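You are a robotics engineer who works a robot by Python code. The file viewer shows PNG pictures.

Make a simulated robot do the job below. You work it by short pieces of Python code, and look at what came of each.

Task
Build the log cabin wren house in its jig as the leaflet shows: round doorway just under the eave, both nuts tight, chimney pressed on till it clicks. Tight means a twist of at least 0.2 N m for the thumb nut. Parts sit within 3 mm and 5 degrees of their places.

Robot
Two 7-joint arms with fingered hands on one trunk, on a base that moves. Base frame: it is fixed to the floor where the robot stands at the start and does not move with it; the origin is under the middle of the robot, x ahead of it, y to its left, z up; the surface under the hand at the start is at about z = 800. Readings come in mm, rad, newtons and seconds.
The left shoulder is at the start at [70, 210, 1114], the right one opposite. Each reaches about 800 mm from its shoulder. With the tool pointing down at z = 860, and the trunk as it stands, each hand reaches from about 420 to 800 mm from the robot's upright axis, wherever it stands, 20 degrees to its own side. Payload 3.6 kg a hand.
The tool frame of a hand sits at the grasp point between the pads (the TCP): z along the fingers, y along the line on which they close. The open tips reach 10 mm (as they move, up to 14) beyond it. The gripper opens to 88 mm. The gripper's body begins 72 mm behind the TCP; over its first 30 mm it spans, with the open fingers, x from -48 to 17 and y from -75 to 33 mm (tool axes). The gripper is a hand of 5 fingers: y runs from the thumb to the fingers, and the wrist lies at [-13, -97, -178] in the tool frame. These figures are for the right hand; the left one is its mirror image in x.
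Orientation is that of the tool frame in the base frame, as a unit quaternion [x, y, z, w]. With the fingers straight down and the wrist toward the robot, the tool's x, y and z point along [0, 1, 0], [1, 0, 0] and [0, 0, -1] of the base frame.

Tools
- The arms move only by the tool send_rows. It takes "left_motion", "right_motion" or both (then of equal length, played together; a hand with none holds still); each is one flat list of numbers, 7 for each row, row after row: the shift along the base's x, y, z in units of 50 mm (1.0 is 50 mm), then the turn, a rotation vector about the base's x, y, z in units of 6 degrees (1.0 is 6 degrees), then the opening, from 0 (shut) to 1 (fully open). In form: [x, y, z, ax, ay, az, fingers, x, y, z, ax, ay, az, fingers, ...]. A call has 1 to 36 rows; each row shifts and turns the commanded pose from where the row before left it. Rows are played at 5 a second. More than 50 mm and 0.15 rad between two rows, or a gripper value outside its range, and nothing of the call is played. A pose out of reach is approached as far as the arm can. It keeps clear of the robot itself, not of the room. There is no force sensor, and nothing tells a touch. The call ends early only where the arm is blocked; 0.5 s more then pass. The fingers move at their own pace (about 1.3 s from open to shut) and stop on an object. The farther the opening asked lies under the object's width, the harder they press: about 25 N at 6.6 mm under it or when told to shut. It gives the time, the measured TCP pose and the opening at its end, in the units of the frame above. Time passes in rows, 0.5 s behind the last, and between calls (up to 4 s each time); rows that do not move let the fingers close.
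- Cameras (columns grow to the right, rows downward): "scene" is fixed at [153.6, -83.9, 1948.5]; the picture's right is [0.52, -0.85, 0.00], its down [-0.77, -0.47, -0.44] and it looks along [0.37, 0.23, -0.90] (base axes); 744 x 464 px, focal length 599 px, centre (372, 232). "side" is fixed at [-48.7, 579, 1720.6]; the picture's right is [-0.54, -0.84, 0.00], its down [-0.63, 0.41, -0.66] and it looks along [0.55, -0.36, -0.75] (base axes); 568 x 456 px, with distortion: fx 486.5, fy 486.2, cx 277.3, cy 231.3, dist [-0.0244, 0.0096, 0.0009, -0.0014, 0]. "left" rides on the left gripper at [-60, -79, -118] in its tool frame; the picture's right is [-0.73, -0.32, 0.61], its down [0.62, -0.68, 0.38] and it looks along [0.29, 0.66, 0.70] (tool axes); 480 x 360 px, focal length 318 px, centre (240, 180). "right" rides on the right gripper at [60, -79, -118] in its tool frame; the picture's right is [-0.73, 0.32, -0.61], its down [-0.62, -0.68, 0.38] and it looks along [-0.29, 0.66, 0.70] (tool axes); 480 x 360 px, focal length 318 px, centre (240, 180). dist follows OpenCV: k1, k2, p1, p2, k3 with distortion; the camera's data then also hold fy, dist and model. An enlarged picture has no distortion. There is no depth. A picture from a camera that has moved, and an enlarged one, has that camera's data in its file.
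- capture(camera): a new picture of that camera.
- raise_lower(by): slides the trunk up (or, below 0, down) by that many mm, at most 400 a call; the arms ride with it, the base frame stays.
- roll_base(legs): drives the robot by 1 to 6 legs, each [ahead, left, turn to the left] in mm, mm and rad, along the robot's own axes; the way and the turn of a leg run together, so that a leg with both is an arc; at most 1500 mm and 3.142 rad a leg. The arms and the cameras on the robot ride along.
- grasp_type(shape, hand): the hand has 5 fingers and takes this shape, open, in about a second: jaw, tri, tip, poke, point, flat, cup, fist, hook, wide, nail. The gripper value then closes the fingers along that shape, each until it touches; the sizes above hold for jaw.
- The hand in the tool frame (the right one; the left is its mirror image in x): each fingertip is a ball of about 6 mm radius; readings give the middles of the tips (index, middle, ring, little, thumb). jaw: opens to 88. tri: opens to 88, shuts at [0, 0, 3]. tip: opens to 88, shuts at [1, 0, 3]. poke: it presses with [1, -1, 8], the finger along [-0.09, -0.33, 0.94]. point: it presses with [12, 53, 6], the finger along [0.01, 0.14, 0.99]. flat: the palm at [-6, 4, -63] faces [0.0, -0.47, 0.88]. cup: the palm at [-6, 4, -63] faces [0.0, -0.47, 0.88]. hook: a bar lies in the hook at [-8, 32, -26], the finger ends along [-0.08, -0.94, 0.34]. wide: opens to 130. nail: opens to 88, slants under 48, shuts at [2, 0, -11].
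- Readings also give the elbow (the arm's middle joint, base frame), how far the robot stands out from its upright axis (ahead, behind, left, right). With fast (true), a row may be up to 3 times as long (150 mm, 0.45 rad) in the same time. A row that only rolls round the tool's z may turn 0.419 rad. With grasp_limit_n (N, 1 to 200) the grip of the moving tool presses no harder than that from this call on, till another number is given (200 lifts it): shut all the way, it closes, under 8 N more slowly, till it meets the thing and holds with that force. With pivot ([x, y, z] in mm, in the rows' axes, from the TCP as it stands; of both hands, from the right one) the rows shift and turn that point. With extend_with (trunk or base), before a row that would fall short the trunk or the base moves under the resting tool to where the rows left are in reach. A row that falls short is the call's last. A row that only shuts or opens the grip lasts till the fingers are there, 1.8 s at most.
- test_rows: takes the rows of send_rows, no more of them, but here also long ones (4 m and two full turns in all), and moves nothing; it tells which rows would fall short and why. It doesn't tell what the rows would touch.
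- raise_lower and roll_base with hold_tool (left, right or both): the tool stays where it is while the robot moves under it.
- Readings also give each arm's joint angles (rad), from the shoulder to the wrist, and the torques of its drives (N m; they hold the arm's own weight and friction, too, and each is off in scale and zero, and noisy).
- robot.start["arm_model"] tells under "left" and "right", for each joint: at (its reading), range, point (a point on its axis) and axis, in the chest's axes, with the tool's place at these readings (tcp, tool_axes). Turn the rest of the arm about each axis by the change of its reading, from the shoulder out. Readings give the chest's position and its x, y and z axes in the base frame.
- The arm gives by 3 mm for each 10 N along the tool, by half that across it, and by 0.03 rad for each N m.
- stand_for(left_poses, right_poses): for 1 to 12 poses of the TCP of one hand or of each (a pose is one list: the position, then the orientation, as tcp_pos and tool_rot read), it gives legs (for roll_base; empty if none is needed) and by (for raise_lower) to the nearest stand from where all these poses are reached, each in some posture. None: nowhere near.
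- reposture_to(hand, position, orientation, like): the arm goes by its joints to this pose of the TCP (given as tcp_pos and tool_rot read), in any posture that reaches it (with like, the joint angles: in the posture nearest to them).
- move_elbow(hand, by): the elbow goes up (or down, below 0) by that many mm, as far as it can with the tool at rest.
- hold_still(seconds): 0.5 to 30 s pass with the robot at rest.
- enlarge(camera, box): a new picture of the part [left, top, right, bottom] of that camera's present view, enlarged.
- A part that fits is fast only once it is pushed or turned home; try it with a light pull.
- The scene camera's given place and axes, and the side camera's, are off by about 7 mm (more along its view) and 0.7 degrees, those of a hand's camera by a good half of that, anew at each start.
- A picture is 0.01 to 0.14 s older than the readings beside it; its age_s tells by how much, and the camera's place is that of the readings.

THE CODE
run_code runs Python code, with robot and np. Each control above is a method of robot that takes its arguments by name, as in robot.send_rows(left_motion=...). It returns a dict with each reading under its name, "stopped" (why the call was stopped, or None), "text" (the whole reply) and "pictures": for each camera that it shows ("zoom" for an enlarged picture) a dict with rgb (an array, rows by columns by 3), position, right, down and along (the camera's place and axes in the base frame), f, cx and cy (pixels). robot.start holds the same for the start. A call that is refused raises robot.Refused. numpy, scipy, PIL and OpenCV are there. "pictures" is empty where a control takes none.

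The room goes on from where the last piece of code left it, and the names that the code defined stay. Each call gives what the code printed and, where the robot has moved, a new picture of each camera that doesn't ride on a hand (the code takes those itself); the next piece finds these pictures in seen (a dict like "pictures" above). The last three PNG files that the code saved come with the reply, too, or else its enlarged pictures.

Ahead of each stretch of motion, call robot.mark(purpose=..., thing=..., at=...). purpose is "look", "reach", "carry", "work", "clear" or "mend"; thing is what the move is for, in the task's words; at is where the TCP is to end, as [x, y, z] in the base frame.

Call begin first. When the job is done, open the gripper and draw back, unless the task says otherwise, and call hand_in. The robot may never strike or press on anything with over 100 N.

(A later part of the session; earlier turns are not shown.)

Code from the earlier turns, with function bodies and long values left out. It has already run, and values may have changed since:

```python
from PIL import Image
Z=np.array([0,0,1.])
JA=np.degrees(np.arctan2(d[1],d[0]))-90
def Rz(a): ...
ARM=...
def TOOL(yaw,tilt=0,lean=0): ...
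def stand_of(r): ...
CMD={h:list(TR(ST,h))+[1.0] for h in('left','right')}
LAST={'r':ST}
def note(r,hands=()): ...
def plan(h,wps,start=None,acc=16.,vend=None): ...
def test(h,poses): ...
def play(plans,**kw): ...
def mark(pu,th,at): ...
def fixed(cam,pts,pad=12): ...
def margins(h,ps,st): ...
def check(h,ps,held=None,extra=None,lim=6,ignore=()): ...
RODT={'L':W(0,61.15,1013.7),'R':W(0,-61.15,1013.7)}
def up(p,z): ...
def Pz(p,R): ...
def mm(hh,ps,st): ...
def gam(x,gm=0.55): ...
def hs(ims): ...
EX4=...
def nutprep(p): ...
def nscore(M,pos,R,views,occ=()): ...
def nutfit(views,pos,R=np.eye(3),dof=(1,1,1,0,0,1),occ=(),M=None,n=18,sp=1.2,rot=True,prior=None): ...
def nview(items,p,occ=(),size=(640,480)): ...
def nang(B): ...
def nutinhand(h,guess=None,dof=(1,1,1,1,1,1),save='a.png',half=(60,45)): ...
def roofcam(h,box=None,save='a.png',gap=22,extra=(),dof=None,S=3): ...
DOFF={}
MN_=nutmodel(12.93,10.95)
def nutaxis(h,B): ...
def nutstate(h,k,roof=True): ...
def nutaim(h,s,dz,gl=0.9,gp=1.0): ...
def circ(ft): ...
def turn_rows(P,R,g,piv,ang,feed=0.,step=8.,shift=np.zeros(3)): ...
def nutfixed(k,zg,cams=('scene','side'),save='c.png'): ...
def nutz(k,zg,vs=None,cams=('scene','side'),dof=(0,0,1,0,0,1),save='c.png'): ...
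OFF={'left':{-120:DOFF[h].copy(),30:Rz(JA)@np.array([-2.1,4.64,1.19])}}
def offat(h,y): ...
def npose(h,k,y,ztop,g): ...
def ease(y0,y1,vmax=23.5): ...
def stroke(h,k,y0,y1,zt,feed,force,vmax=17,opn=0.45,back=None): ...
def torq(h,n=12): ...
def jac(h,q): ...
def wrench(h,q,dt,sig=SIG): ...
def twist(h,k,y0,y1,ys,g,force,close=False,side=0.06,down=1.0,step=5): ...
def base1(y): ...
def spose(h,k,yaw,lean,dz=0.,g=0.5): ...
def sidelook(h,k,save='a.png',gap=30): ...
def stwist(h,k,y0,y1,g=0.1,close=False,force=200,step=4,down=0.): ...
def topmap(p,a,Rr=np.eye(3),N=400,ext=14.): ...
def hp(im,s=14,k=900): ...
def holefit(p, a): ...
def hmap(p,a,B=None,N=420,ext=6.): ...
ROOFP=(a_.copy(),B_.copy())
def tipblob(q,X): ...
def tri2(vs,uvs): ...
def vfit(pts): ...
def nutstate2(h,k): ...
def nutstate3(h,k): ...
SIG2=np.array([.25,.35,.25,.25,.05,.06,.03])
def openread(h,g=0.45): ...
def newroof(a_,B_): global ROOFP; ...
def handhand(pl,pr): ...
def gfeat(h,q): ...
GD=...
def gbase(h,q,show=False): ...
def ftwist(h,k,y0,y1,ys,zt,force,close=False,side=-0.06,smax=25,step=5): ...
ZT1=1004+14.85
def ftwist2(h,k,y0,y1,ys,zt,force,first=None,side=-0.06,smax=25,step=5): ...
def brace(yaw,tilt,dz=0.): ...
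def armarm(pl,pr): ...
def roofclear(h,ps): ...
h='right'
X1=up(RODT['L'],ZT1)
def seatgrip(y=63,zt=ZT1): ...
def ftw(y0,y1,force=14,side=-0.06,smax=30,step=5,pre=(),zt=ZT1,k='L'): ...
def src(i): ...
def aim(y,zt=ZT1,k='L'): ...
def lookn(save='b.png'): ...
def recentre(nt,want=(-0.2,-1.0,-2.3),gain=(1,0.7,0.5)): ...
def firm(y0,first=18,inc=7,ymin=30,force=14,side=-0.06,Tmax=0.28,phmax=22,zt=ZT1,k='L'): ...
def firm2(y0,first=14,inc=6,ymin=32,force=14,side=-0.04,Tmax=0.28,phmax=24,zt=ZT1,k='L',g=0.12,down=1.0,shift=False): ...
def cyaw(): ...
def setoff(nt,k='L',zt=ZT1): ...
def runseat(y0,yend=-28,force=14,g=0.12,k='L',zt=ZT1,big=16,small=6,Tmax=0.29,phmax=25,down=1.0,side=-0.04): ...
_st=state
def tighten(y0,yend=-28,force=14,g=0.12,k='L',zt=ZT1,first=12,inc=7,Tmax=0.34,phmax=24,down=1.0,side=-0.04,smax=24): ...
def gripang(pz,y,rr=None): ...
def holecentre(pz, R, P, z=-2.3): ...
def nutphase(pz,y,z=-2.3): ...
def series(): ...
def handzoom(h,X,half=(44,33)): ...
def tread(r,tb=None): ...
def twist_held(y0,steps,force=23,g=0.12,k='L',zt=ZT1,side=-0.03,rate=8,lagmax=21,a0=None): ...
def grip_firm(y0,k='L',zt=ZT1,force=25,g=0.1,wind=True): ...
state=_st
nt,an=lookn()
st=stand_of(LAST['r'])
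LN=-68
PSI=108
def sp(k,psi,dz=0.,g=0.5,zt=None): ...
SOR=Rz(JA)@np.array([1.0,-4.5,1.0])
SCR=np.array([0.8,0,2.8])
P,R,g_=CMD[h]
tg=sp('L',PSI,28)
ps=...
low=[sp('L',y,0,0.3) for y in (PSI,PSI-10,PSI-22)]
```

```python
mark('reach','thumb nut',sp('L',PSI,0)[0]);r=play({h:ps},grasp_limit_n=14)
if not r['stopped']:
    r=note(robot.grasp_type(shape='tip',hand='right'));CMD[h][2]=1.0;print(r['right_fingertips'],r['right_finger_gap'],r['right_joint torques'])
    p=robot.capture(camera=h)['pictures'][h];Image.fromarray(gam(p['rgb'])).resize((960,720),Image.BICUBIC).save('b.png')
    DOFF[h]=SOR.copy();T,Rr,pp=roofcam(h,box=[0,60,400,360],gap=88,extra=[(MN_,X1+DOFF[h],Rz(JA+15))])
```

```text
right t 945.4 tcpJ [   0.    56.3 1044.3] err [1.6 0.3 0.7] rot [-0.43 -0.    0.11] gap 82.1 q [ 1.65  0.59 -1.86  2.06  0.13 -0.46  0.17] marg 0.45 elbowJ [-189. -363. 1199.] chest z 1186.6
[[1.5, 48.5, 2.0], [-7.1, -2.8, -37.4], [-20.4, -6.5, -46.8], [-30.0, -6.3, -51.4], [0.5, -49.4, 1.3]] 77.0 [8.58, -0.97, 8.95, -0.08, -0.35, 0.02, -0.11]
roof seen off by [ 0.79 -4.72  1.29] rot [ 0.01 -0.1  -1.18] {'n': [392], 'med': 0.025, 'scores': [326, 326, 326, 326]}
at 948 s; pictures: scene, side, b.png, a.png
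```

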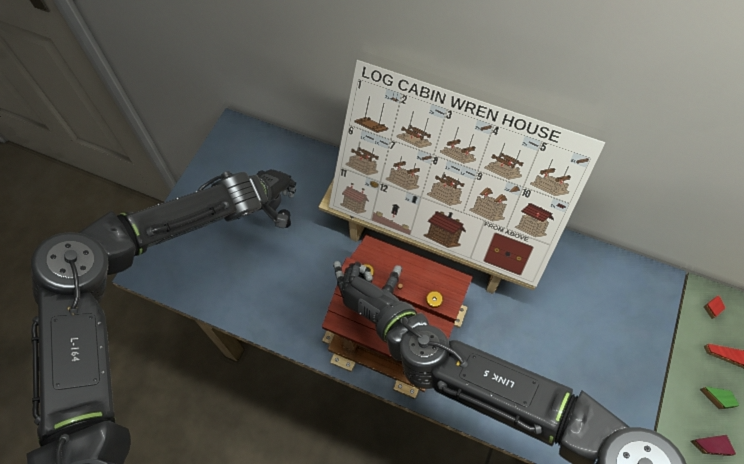

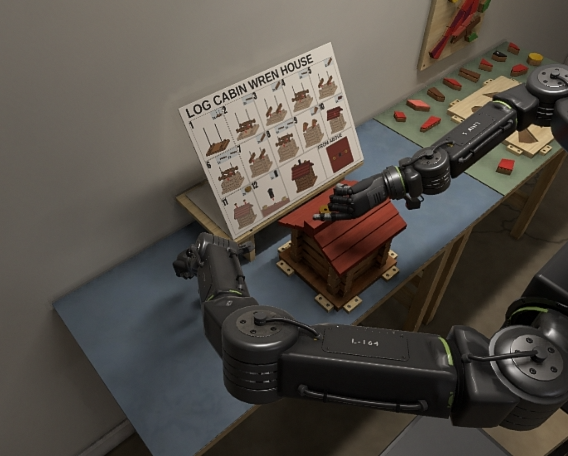

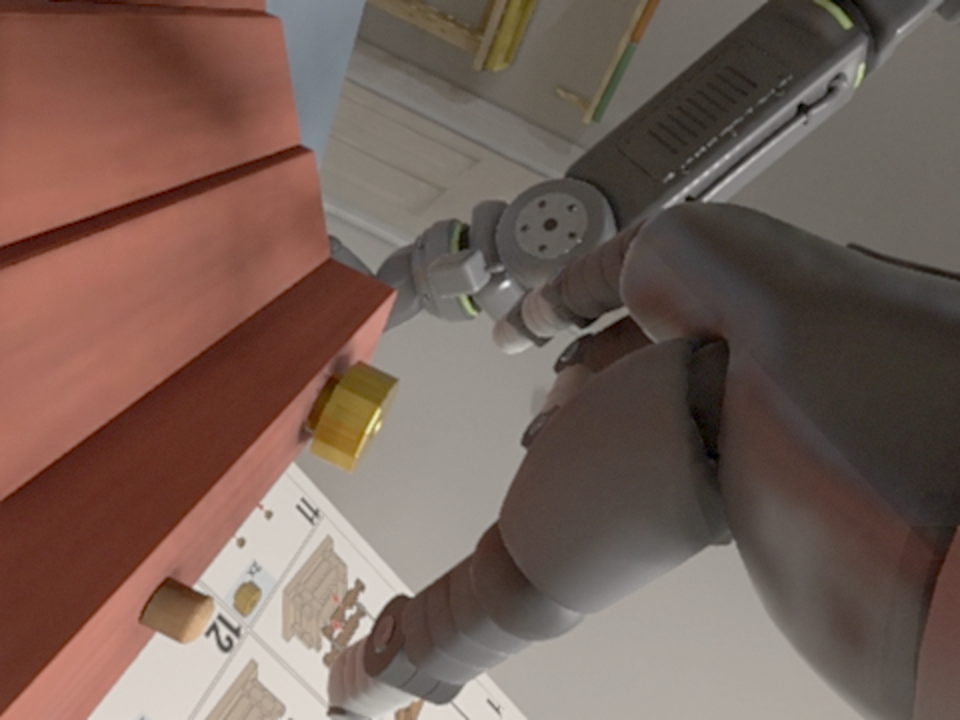

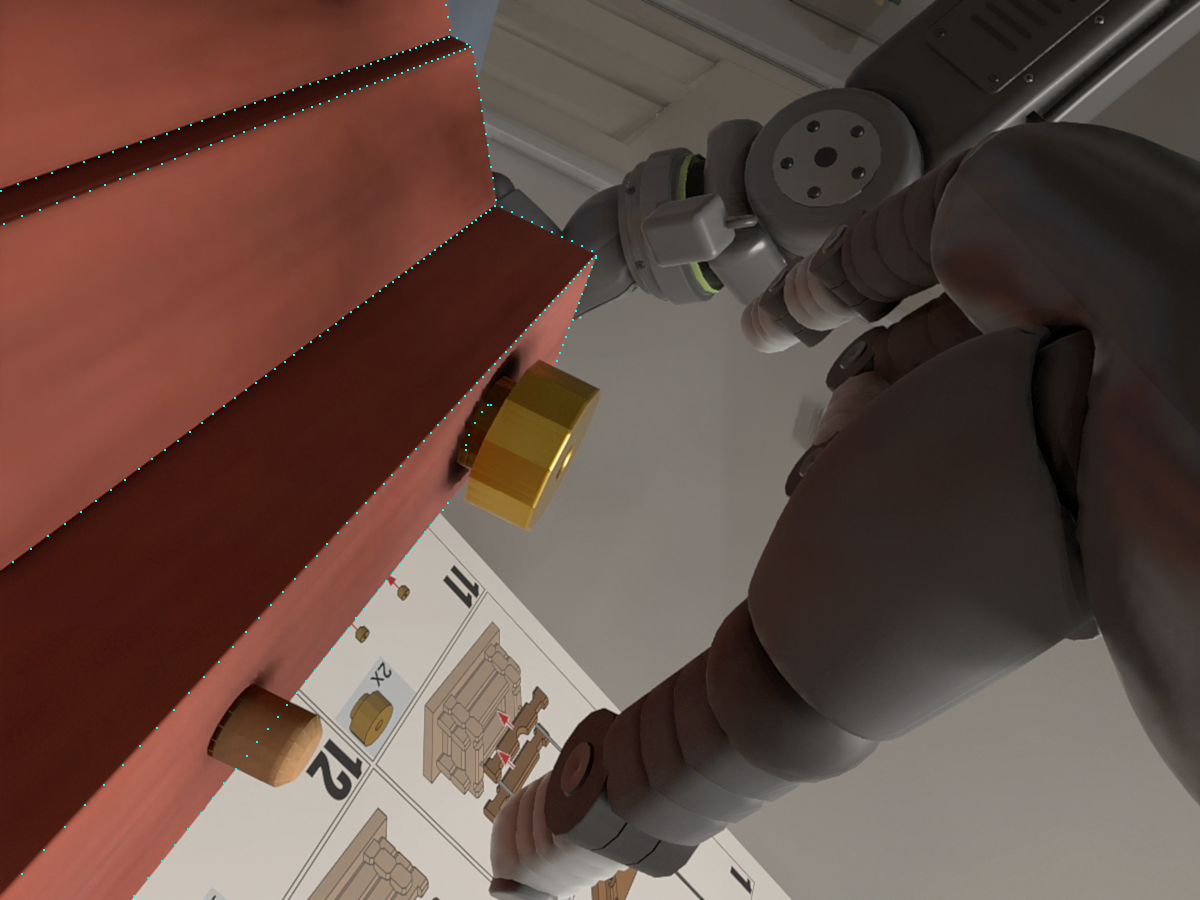

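```python
print([np.ptp(np.array(V),axis=0).round(1) for V in (MN_['V'] if isinstance(MN_['V'],list) else [MN_['V']])])
def sidenut(k,zt,T,save='b.png'):
    Xn=T(up(RODT[k],zt));pz=handzoom(h,Xn-[0,0,7],(48,36))
    a_,B_,info=nutfit([pz],Xn,dof=(1,1,1,0,0,1),sp=0.8,n=14)
    if save: Image.fromarray(nview([(MN_,a_,B_)],pz,size=(960,720))).save(save)
    d=Xn-pz['position'];d/=np.linalg.norm(d);e=a_-Xn;al=e@d;a2=a_-0.6*al*d
    print('nut - roof-based (J)',(Rz(JA).T@e).round(2),'along view %.2f'%al,'ang %.1f'%nang(B_),info['sc']);return a2,nang(B_),pz
a2,an,pz=sidenut('L',ZT1,T)
o=nutz('L',ZT1,dof=(1,1,1,0,0,1))
print('offset',(Rz(JA).T@(a2-X1)).round(2))
pg=handzoom(h,T(ROOFP[0]+[0,0,5]),(36,27));PG1=(pg,T(ROOFP[0]),Rr);Image.fromarray(gam(pg['rgb'])).resize((960,720),Image.BICUBIC).save('a.png')
```

```text
[array([25., 25., 11.])]
nut - roof-based (J) [-0.33  1.16  0.18] along view 0.64 ang 15.0 [193, 193, 193, 193]
nut top above ridge 15.74 ang 12.8 uv [ 0.31 61.84] ['-42.15/15/66', '32.30/13/54'] {'n': [84, 90], 'med': 0.083, 'sc': [97, 94, 93, 90]} lean [0. 0.]
offset [ 1.44 -3.84  1.52]
at 955 s; pictures: b.png, c.png, a.png
```

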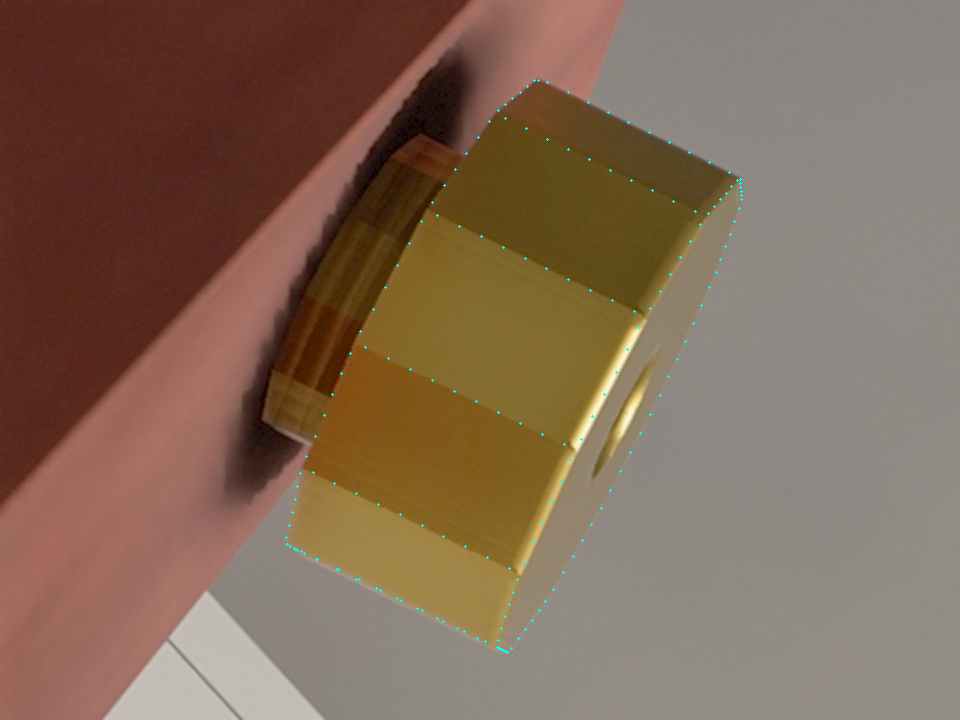

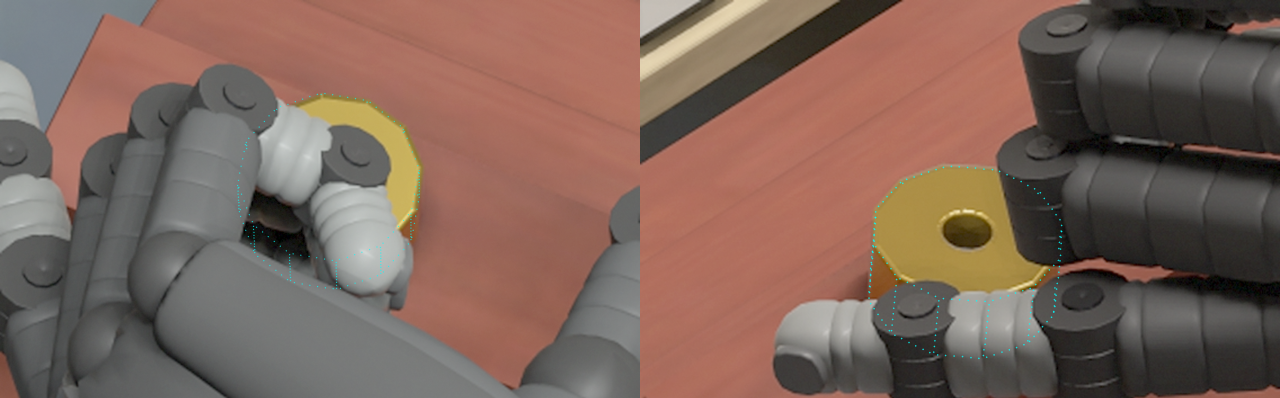

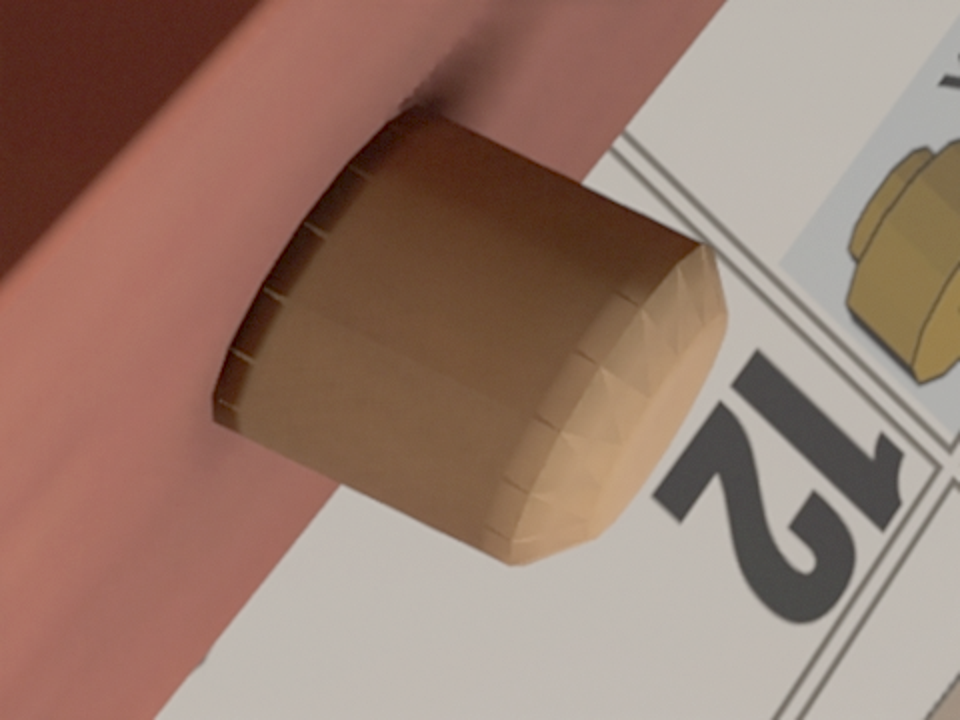

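```python
SOR=a2-X1;SCR=np.array([0.6,0,2.8]);PSI=107
tg=sp('L',PSI,0.9,0.46)
ps=plan(h,[dict(p=tg[0]+[0,0,14],R=tg[1],g=0.5,v=4.5),dict(p=tg[0],g=0.46,v=7)],acc=5);print(len(ps),test(h,ps))
mark('reach','thumb nut',tg[0]);r=play({h:ps},grasp_limit_n=14);print(r['right_fingertips'],r['right_finger_gap'],r['right_joint torques'])
def sidelook2(k,zt,gap=40,save='b.png'):
    DOFF[h]=SOR.copy();T,Rr,pp=roofcam(h,box=[0,60,400,360],gap=gap,extra=[(MN_,up(RODT[k],zt)+DOFF[h],Rz(JA+15))],save='a.png')
    a2,an,pz=sidenut(k,zt,T,save);P,R=CMD[h][:2];ft=np.array(LAST['r'][h+'_fingertips'])[[0,4]];X=P+ft@R.T
    t=np.cross(R[:,1],Z);t/=np.linalg.norm(t);d=X-a2
    print('tips rel. nut: along pinch',(d@R[:,1]).round(1),'across',(d@t).round(1),'below top',(-d[:,2]).round(1),' new SOR',(Rz(JA).T@(a2-up(RODT[k],zt))).round(2));return a2,an
a2,an=sidelook2('L',ZT1)
```

```text
7 every row is in reach
right t 958.6 tcpJ [  -0.7   57.3 1016.8] err [ 0.5  0.6 -0.1] rot [-0.27 -0.37  0.07] gap 39.1 q [ 1.54  0.58 -1.84  2.04  0.04 -0.49  0.17] marg 0.47 elbowJ [-183. -359. 1174.] chest z 1186.6
[[0.2, 25.8, 3.3], [-6.5, -2.6, -39.7], [-20.4, -6.5, -46.8], [-31.0, -6.3, -52.7], [0.0, -26.8, 3.0]] 39.1 [8.88, -1.02, 8.75, 0.61, -0.33, 0.05, -0.09]
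roof seen off by [ 0.5  -6.71  2.26] rot [-0.03  0.56 -1.22] {'n': [393], 'med': 0.02, 'scores': [316, 313, 313, 313]}
nut - roof-based (J) [-0.38  2.26  0.14] along view 1.43 ang 14.4 [178, 178, 178, 178]
tips rel. nut: along pinch [ 26.8 -25.8] across [1.4 1.2] below top [5.7 5.4]  new SOR [ 0.98 -5.07  2.3 ]
at 959 s; pictures: scene, side, a.png, b.png
```

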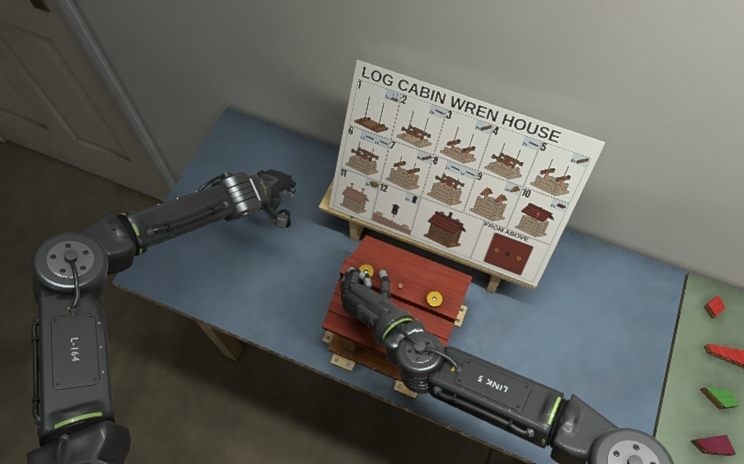

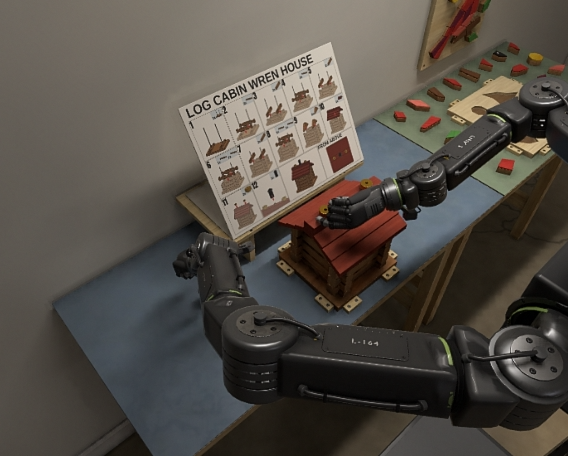

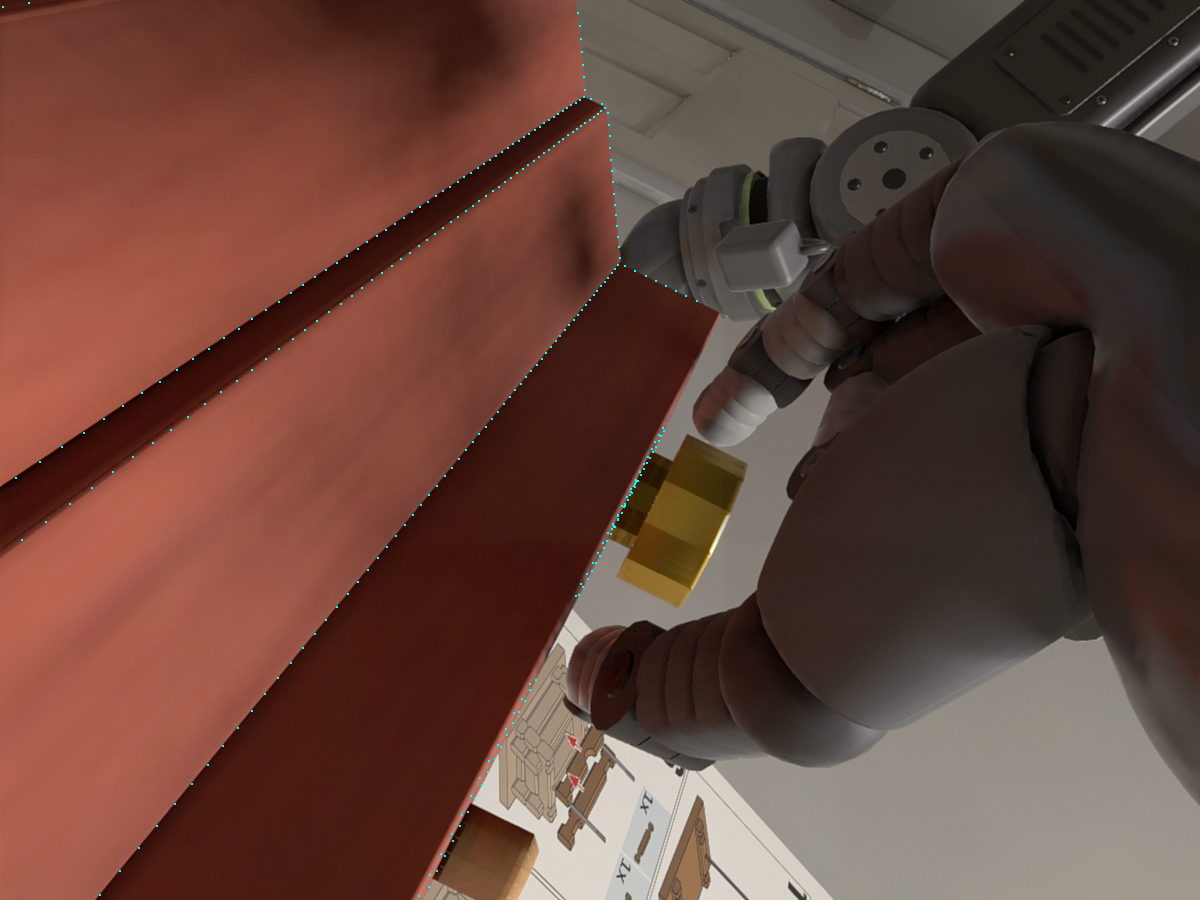

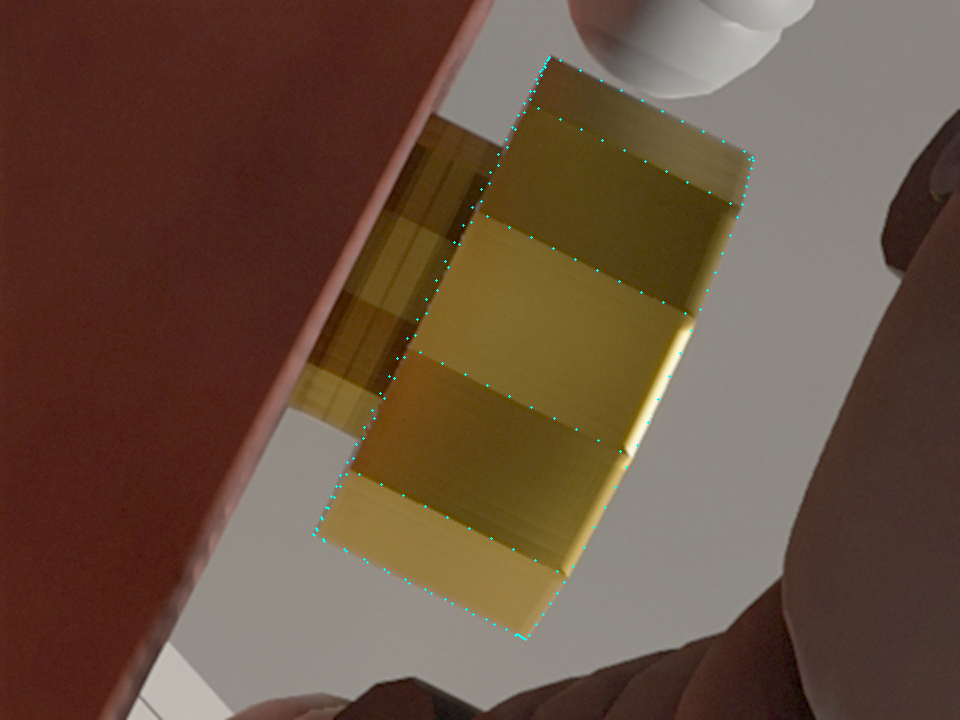

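```python
q=fixed('scene',np.array([up(RODT['L'],1013)]),36);Image.fromarray(gam(q['rgb'])).resize((960,int(960*q['rgb'].shape[0]/q['rgb'].shape[1]))).save('c.png')
SOR=a2-X1+Rz(JA)@np.array([0.5,0.3,0])
def avg(n,r=None):
    rs=[r] if r else []
    while len(rs)<n: rs.append(note(robot.hold_still(seconds=0.5)))
    return np.mean([x[h+'_joint torques'] for x in rs],0),np.mean([x[h+'_fingertips'] for x in rs],0)[[0,4]],rs[-1]
def vtorq(q,dt,ft):
    Jm=jac(h,q);R=CMD[h][1];c=ft.mean(0)/1000;vz=R.T@(-Z);e1=np.cross(vz,[0,1,0]);e1/=np.linalg.norm(e1)
    # unknowns: force at the pinch centre, moment about the vertical, small other moments
    S=np.array([[0,-c[2],c[1]],[c[2],0,-c[0]],[-c[1],c[0],0]]);M=np.block([[np.eye(3),np.zeros((3,3))],[S,np.c_[vz,e1,[0,1,0]]]])
    A=np.vstack([(Jm@M)/SIG2[:,None],np.diag([0,0,0,0,1/0.1,1/0.03])[4:]]);b=np.r_[dt/SIG2,0,0];x=np.linalg.lstsq(A,b,rcond=None)[0];sd=np.sqrt(np.diag(np.linalg.inv(A.T@A)))
    print('     F(J)',(Rz(JA).T@R@x[:3]).round(1),'twist %.2f +-%.2f'%(x[3],sd[3]),'other',x[4:].round(2),'dtau',dt.round(2),'tips',ft.round(1).tolist());return x[3],Rz(JA).T@R@x[:3]
tf,ft0,r=avg(2,LAST['r'])
def state(h,r=None): pass
P,R,_=sp('L',PSI,0.6);mark('work','thumb nut',P)
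r=play({h:[(P,R,0.46),(P,R,0.14)]},grasp_limit_n=12);t,ft,r=avg(1,r);print(r['right_finger_gap']);vtorq(r['right_joint angles'],t-tf,ft)
if ft[0,1]-ft[1,1]>30.5:
    r=play({h:[(P,R,0.14)]*3},grasp_limit_n=23);t,ft,r=avg(1,r);print(r['right_finger_gap']);vtorq(r['right_joint angles'],t-tf,ft)
pz=handzoom(h,a2-[0,0,7],(60,45));Image.fromarray(gam(pz['rgb'])).resize((960,720),Image.BICUBIC).save('b.png')
if ft[0,1]-ft[1,1]<29: r=play({h:[(P,R,0.46)]});print('opened')
state=_st
```

```text
23.0
     F(J) [-0.9 -2.5  1.1] twist -0.08 +-0.14 other [ 0.02 -0.  ] dtau [ 0.17  0.89  0.21  0.03 -0.04 -0.12 -0.02] tips [[0.3, 16.4, 3.3], [-0.3, -15.2, 1.1]]
18.8
     F(J) [8.1 3.9 2.3] twist 0.11 +-0.14 other [0.08 0.01] dtau [ 2.11  0.78  3.06 -2.9  -0.54 -0.72 -0.12] tips [[1.8, 12.8, 1.8], [-2.4, -11.3, 0.9]]
opened
at 963 s; pictures: scene, side, c.png, b.png
```

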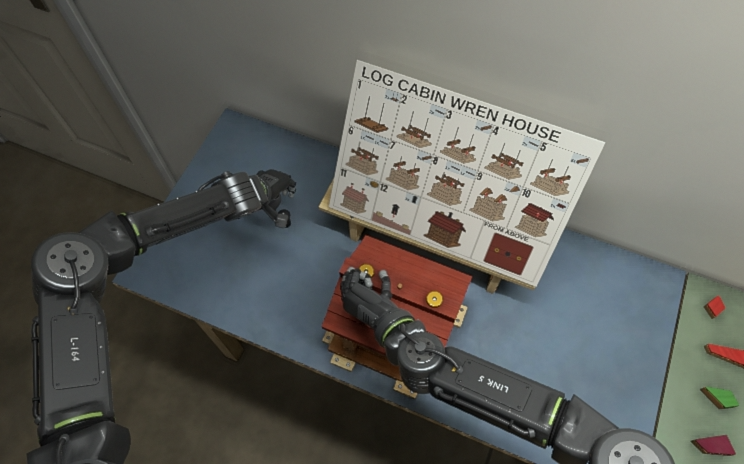

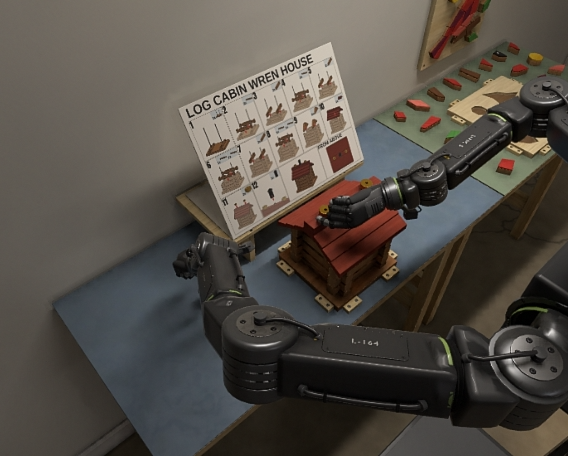

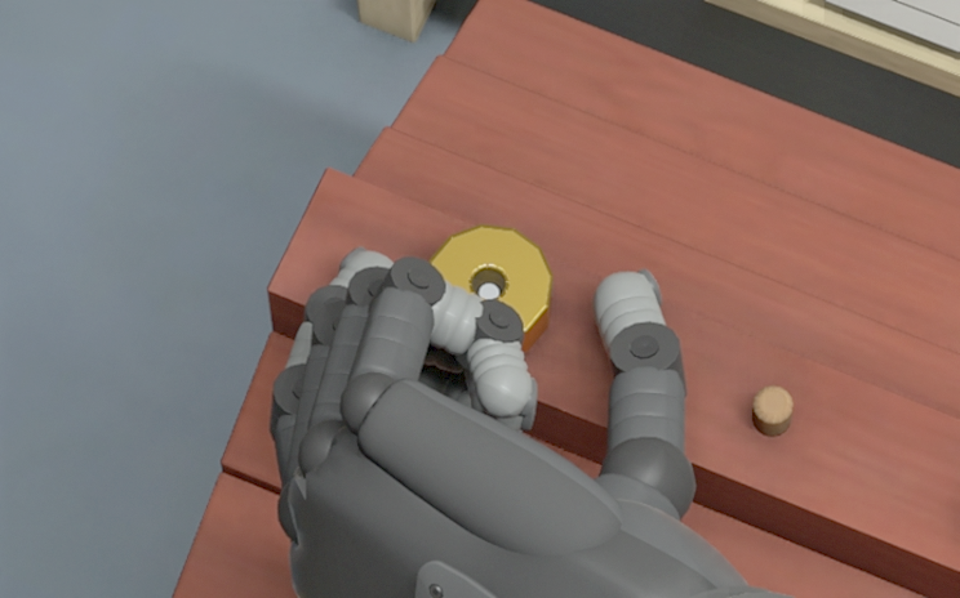

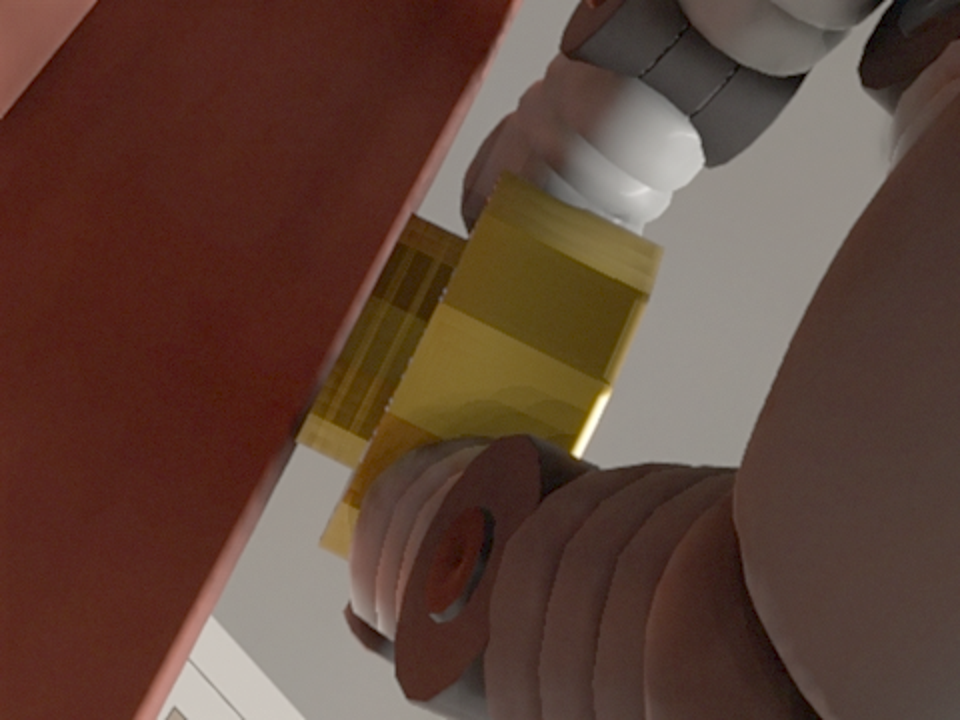

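```python
a2,an0=sidelook2('L',ZT1,save=None)
SOR=a2-X1+Rz(JA)@np.array([1.0,0.3,0])
def stwist2(k,psi0,steps,force,zt=None,g=0.14,dz=0.6,pre=(),fast=False):
    P,R,_=sp(k,psi0,dz,zt=zt);ps=list(pre)+[(P,R,0.46),(P,R,g)];y=psi0
    for d in steps: y-=d;ps.append(sp(k,y,dz,g,zt=zt))
    mark('work','thumb nut',ps[-1][0]);r=play({h:ps},grasp_limit_n=force,**({'fast':True} if fast else {}))
    cap=robot.capture(camera=h)['pictures'][h]
    r2=play({h:[(ps[-1][0],ps[-1][1],0.46)]},grasp_limit_n=force)
    print('gap',r[h+'_finger_gap']);vtorq(r[h+'_joint angles'],np.array(r[h+'_joint torques'])-np.array(r2[h+'_joint torques']),np.array(r[h+'_fingertips'])[[0,4]])
    Image.fromarray(gam(cap['rgb'])).crop((150,150,330,285)).resize((960,720),Image.BICUBIC).save('c.png');return y
ye=stwist2('L',106,[4,8.2,8.2,3.6],15)
a2,an=sidelook2('L',ZT1)
```

```text
roof seen off by [ 1.14 -5.04  1.5 ] rot [ 0.14  0.12 -0.94] {'n': [405], 'med': 0.044, 'scores': [325, 322, 321, 321]}
nut - roof-based (J) [-0.37  0.98  0.23] along view 0.51 ang 18.5 [179, 179, 179, 179]
tips rel. nut: along pinch [ 25.3 -27.3] across [ 1.2 -0.9] below top [5.6 4.5]  new SOR [ 1.6  -4.31  1.85]
right t 965.3 tcpJ [   1.6   60.1 1016.1] err [ 1.7  2.6 -0.8] rot [-0.16  0.04  0.48] gap 19.0 q [ 1.48  0.38 -1.79  2.07  0.05 -1.13  0.3 ] marg 0.28 elbowJ [-163. -303. 1156.] chest z 1187.5
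right t 966.8 tcpJ [  -0.2   59.6 1016.4] err [-0.1  2.  -0.5] rot [-0.23 -0.05  0.16] gap 40.5 q [ 1.48  0.38 -1.79  2.07  0.05 -1.14  0.3 ] marg 0.27 elbowJ [-162. -300. 1157.] chest z 1187.4
gap 19.0
     F(J) [-3.8 -3.1  0.4] twist 0.34 +-0.16 other [-0.06 -0.02] dtau [-0.63  0.21 -1.16  0.57  0.29 -0.64  0.06] tips [[0.1, 14.7, 3.1], [-0.6, -16.2, 2.8]]
roof seen off by [ 0.93 -5.84  1.97] rot [ 0.04  0.31 -0.81] {'n': [393], 'med': 0.046, 'scores': [311, 310, 310, 310]}
nut - roof-based (J) [-0.14  1.    0.18] along view 0.28 ang 18.1 [193, 193, 193, 193]
tips rel. nut: along pinch [ 26.9 -25.6] across [1.3 1.1] below top [4.3 5.3]  new SOR [ 1.58 -4.9   2.19]
at 967 s; pictures: scene, side, c.png, a.png, b.png
```

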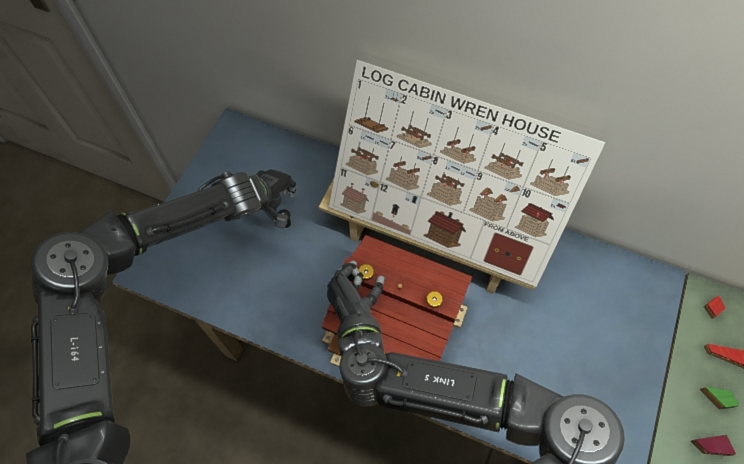

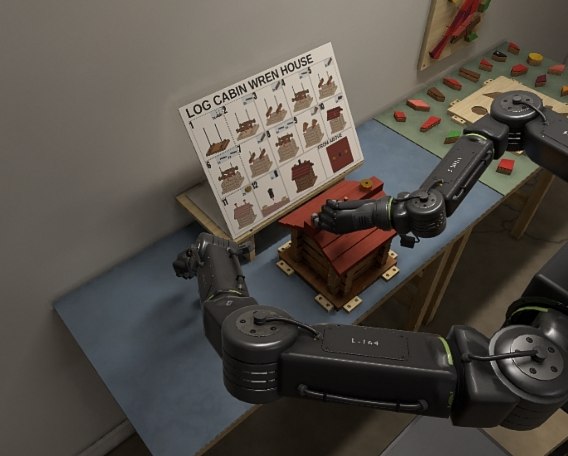

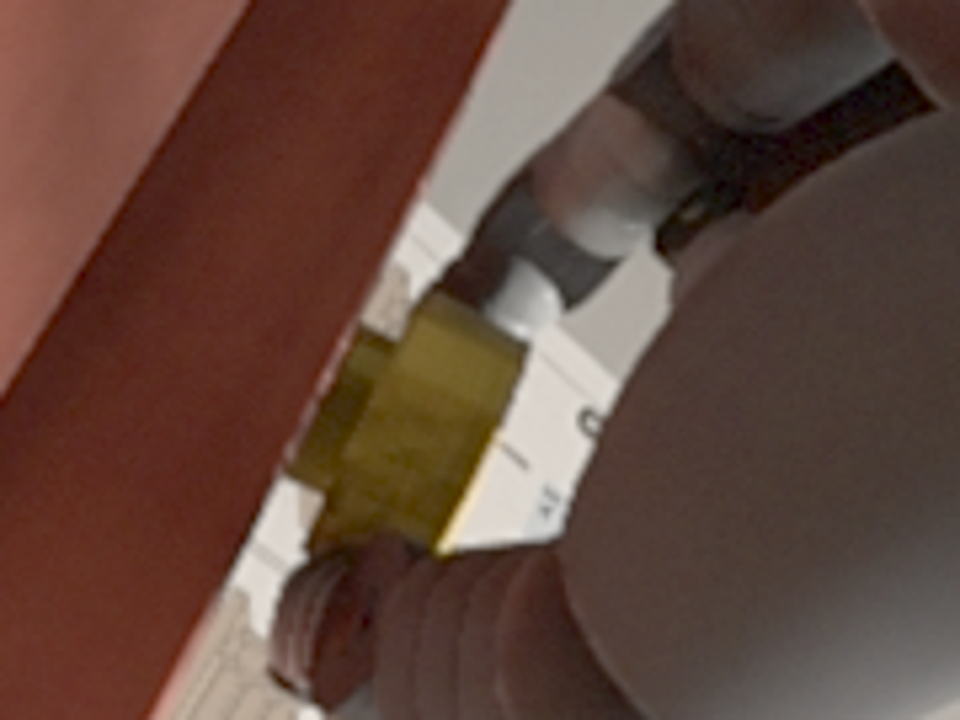

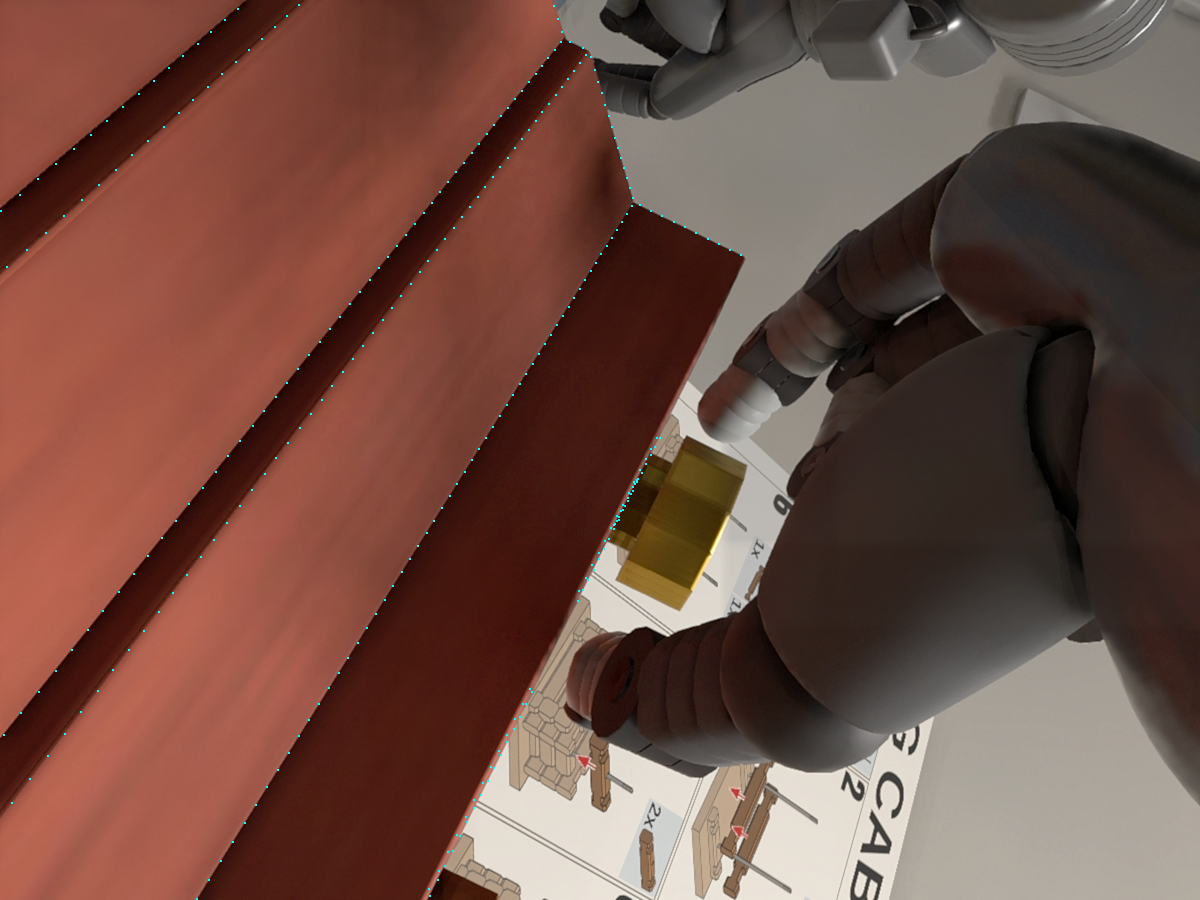

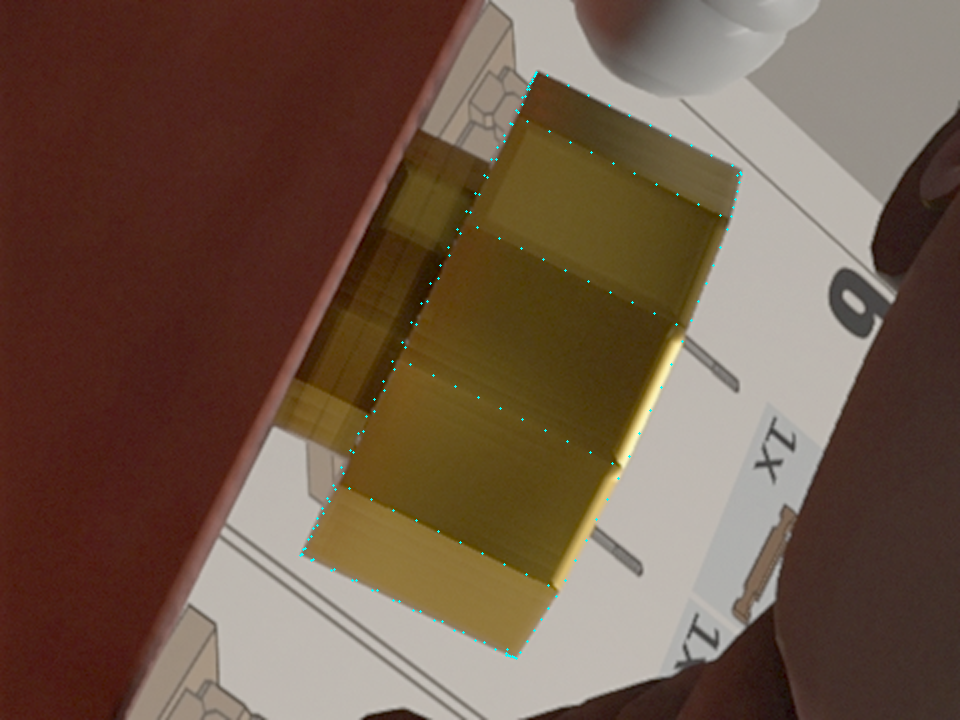

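```python
def stroke3(k,psi0,steps,force,zt=None,g=0.14,dz=0.6,from_=None):
    ps=[sp(k,y,dz,0.46,zt=zt) for y in ease(from_,psi0,8)] if from_ is not None else []
    P,R,_=sp(k,psi0,dz,zt=zt);ps+=[(P,R,0.46),(P,R,g)];y=psi0
    for d in steps: y-=d;ps.append(sp(k,y,dz,g,zt=zt))
    mark('work','thumb nut',ps[-1][0]);r=play({h:ps},grasp_limit_n=force)
    r2=play({h:[(ps[-1][0],ps[-1][1],0.46)]},grasp_limit_n=force)
    print('gap',r[h+'_finger_gap']);vtorq(r[h+'_joint angles'],np.array(r[h+'_joint torques'])-np.array(r2[h+'_joint torques']),np.array(r[h+'_fingertips'])[[0,4]]);return y
SOR=Rz(JA)@np.array([1.6+0.8,-4.5+0.3,1.9])
ye=stroke3('L',111,[4,8,5],18,from_=ye)
a2,an=sidelook2('L',ZT1)
```

```text
right t 970.3 tcpJ [  -3.3   59.  1016.6] err [-2.9  2.1 -0.4] rot [-0.58  0.    0.39] gap 16.5 q [ 1.53  0.49 -1.82  2.09  0.05 -0.84  0.25] marg 0.42 elbowJ [-170. -335. 1164.] chest z 1181.7
right t 971.9 tcpJ [   0.3   57.6 1017.2] err [0.7 0.7 0.2] rot [-0.36 -0.17 -0.14] gap 40.1 q [ 1.53  0.49 -1.82  2.09  0.05 -0.85  0.25] marg 0.43 elbowJ [-170. -335. 1164.] chest z 1182.6
gap 16.5
     F(J) [ 6.  -0.3  3.4] twist 0.74 +-0.15 other [-0.11 -0.01] dtau [ 1.53  2.48  2.72 -3.07 -0.74 -1.58 -0.1 ] tips [[-0.1, 12.7, 2.5], [-2.0, -13.3, 2.2]]
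roof seen off by [ 1.42 -5.63  1.93] rot [ 0.12  0.35 -0.56] {'n': [402], 'med': 0.049, 'scores': [314, 314, 313, 313]}
nut - roof-based (J) [-0.04  0.71  0.19] along view 0.39 ang 23.1 [199, 199, 199, 199]
tips rel. nut: along pinch [ 27.3 -26.4] across [1.4 1.2] below top [5.5 4.9]  new SOR [ 1.88 -5.08  2.23]
at 972 s; pictures: scene, side, a.png, b.png
```

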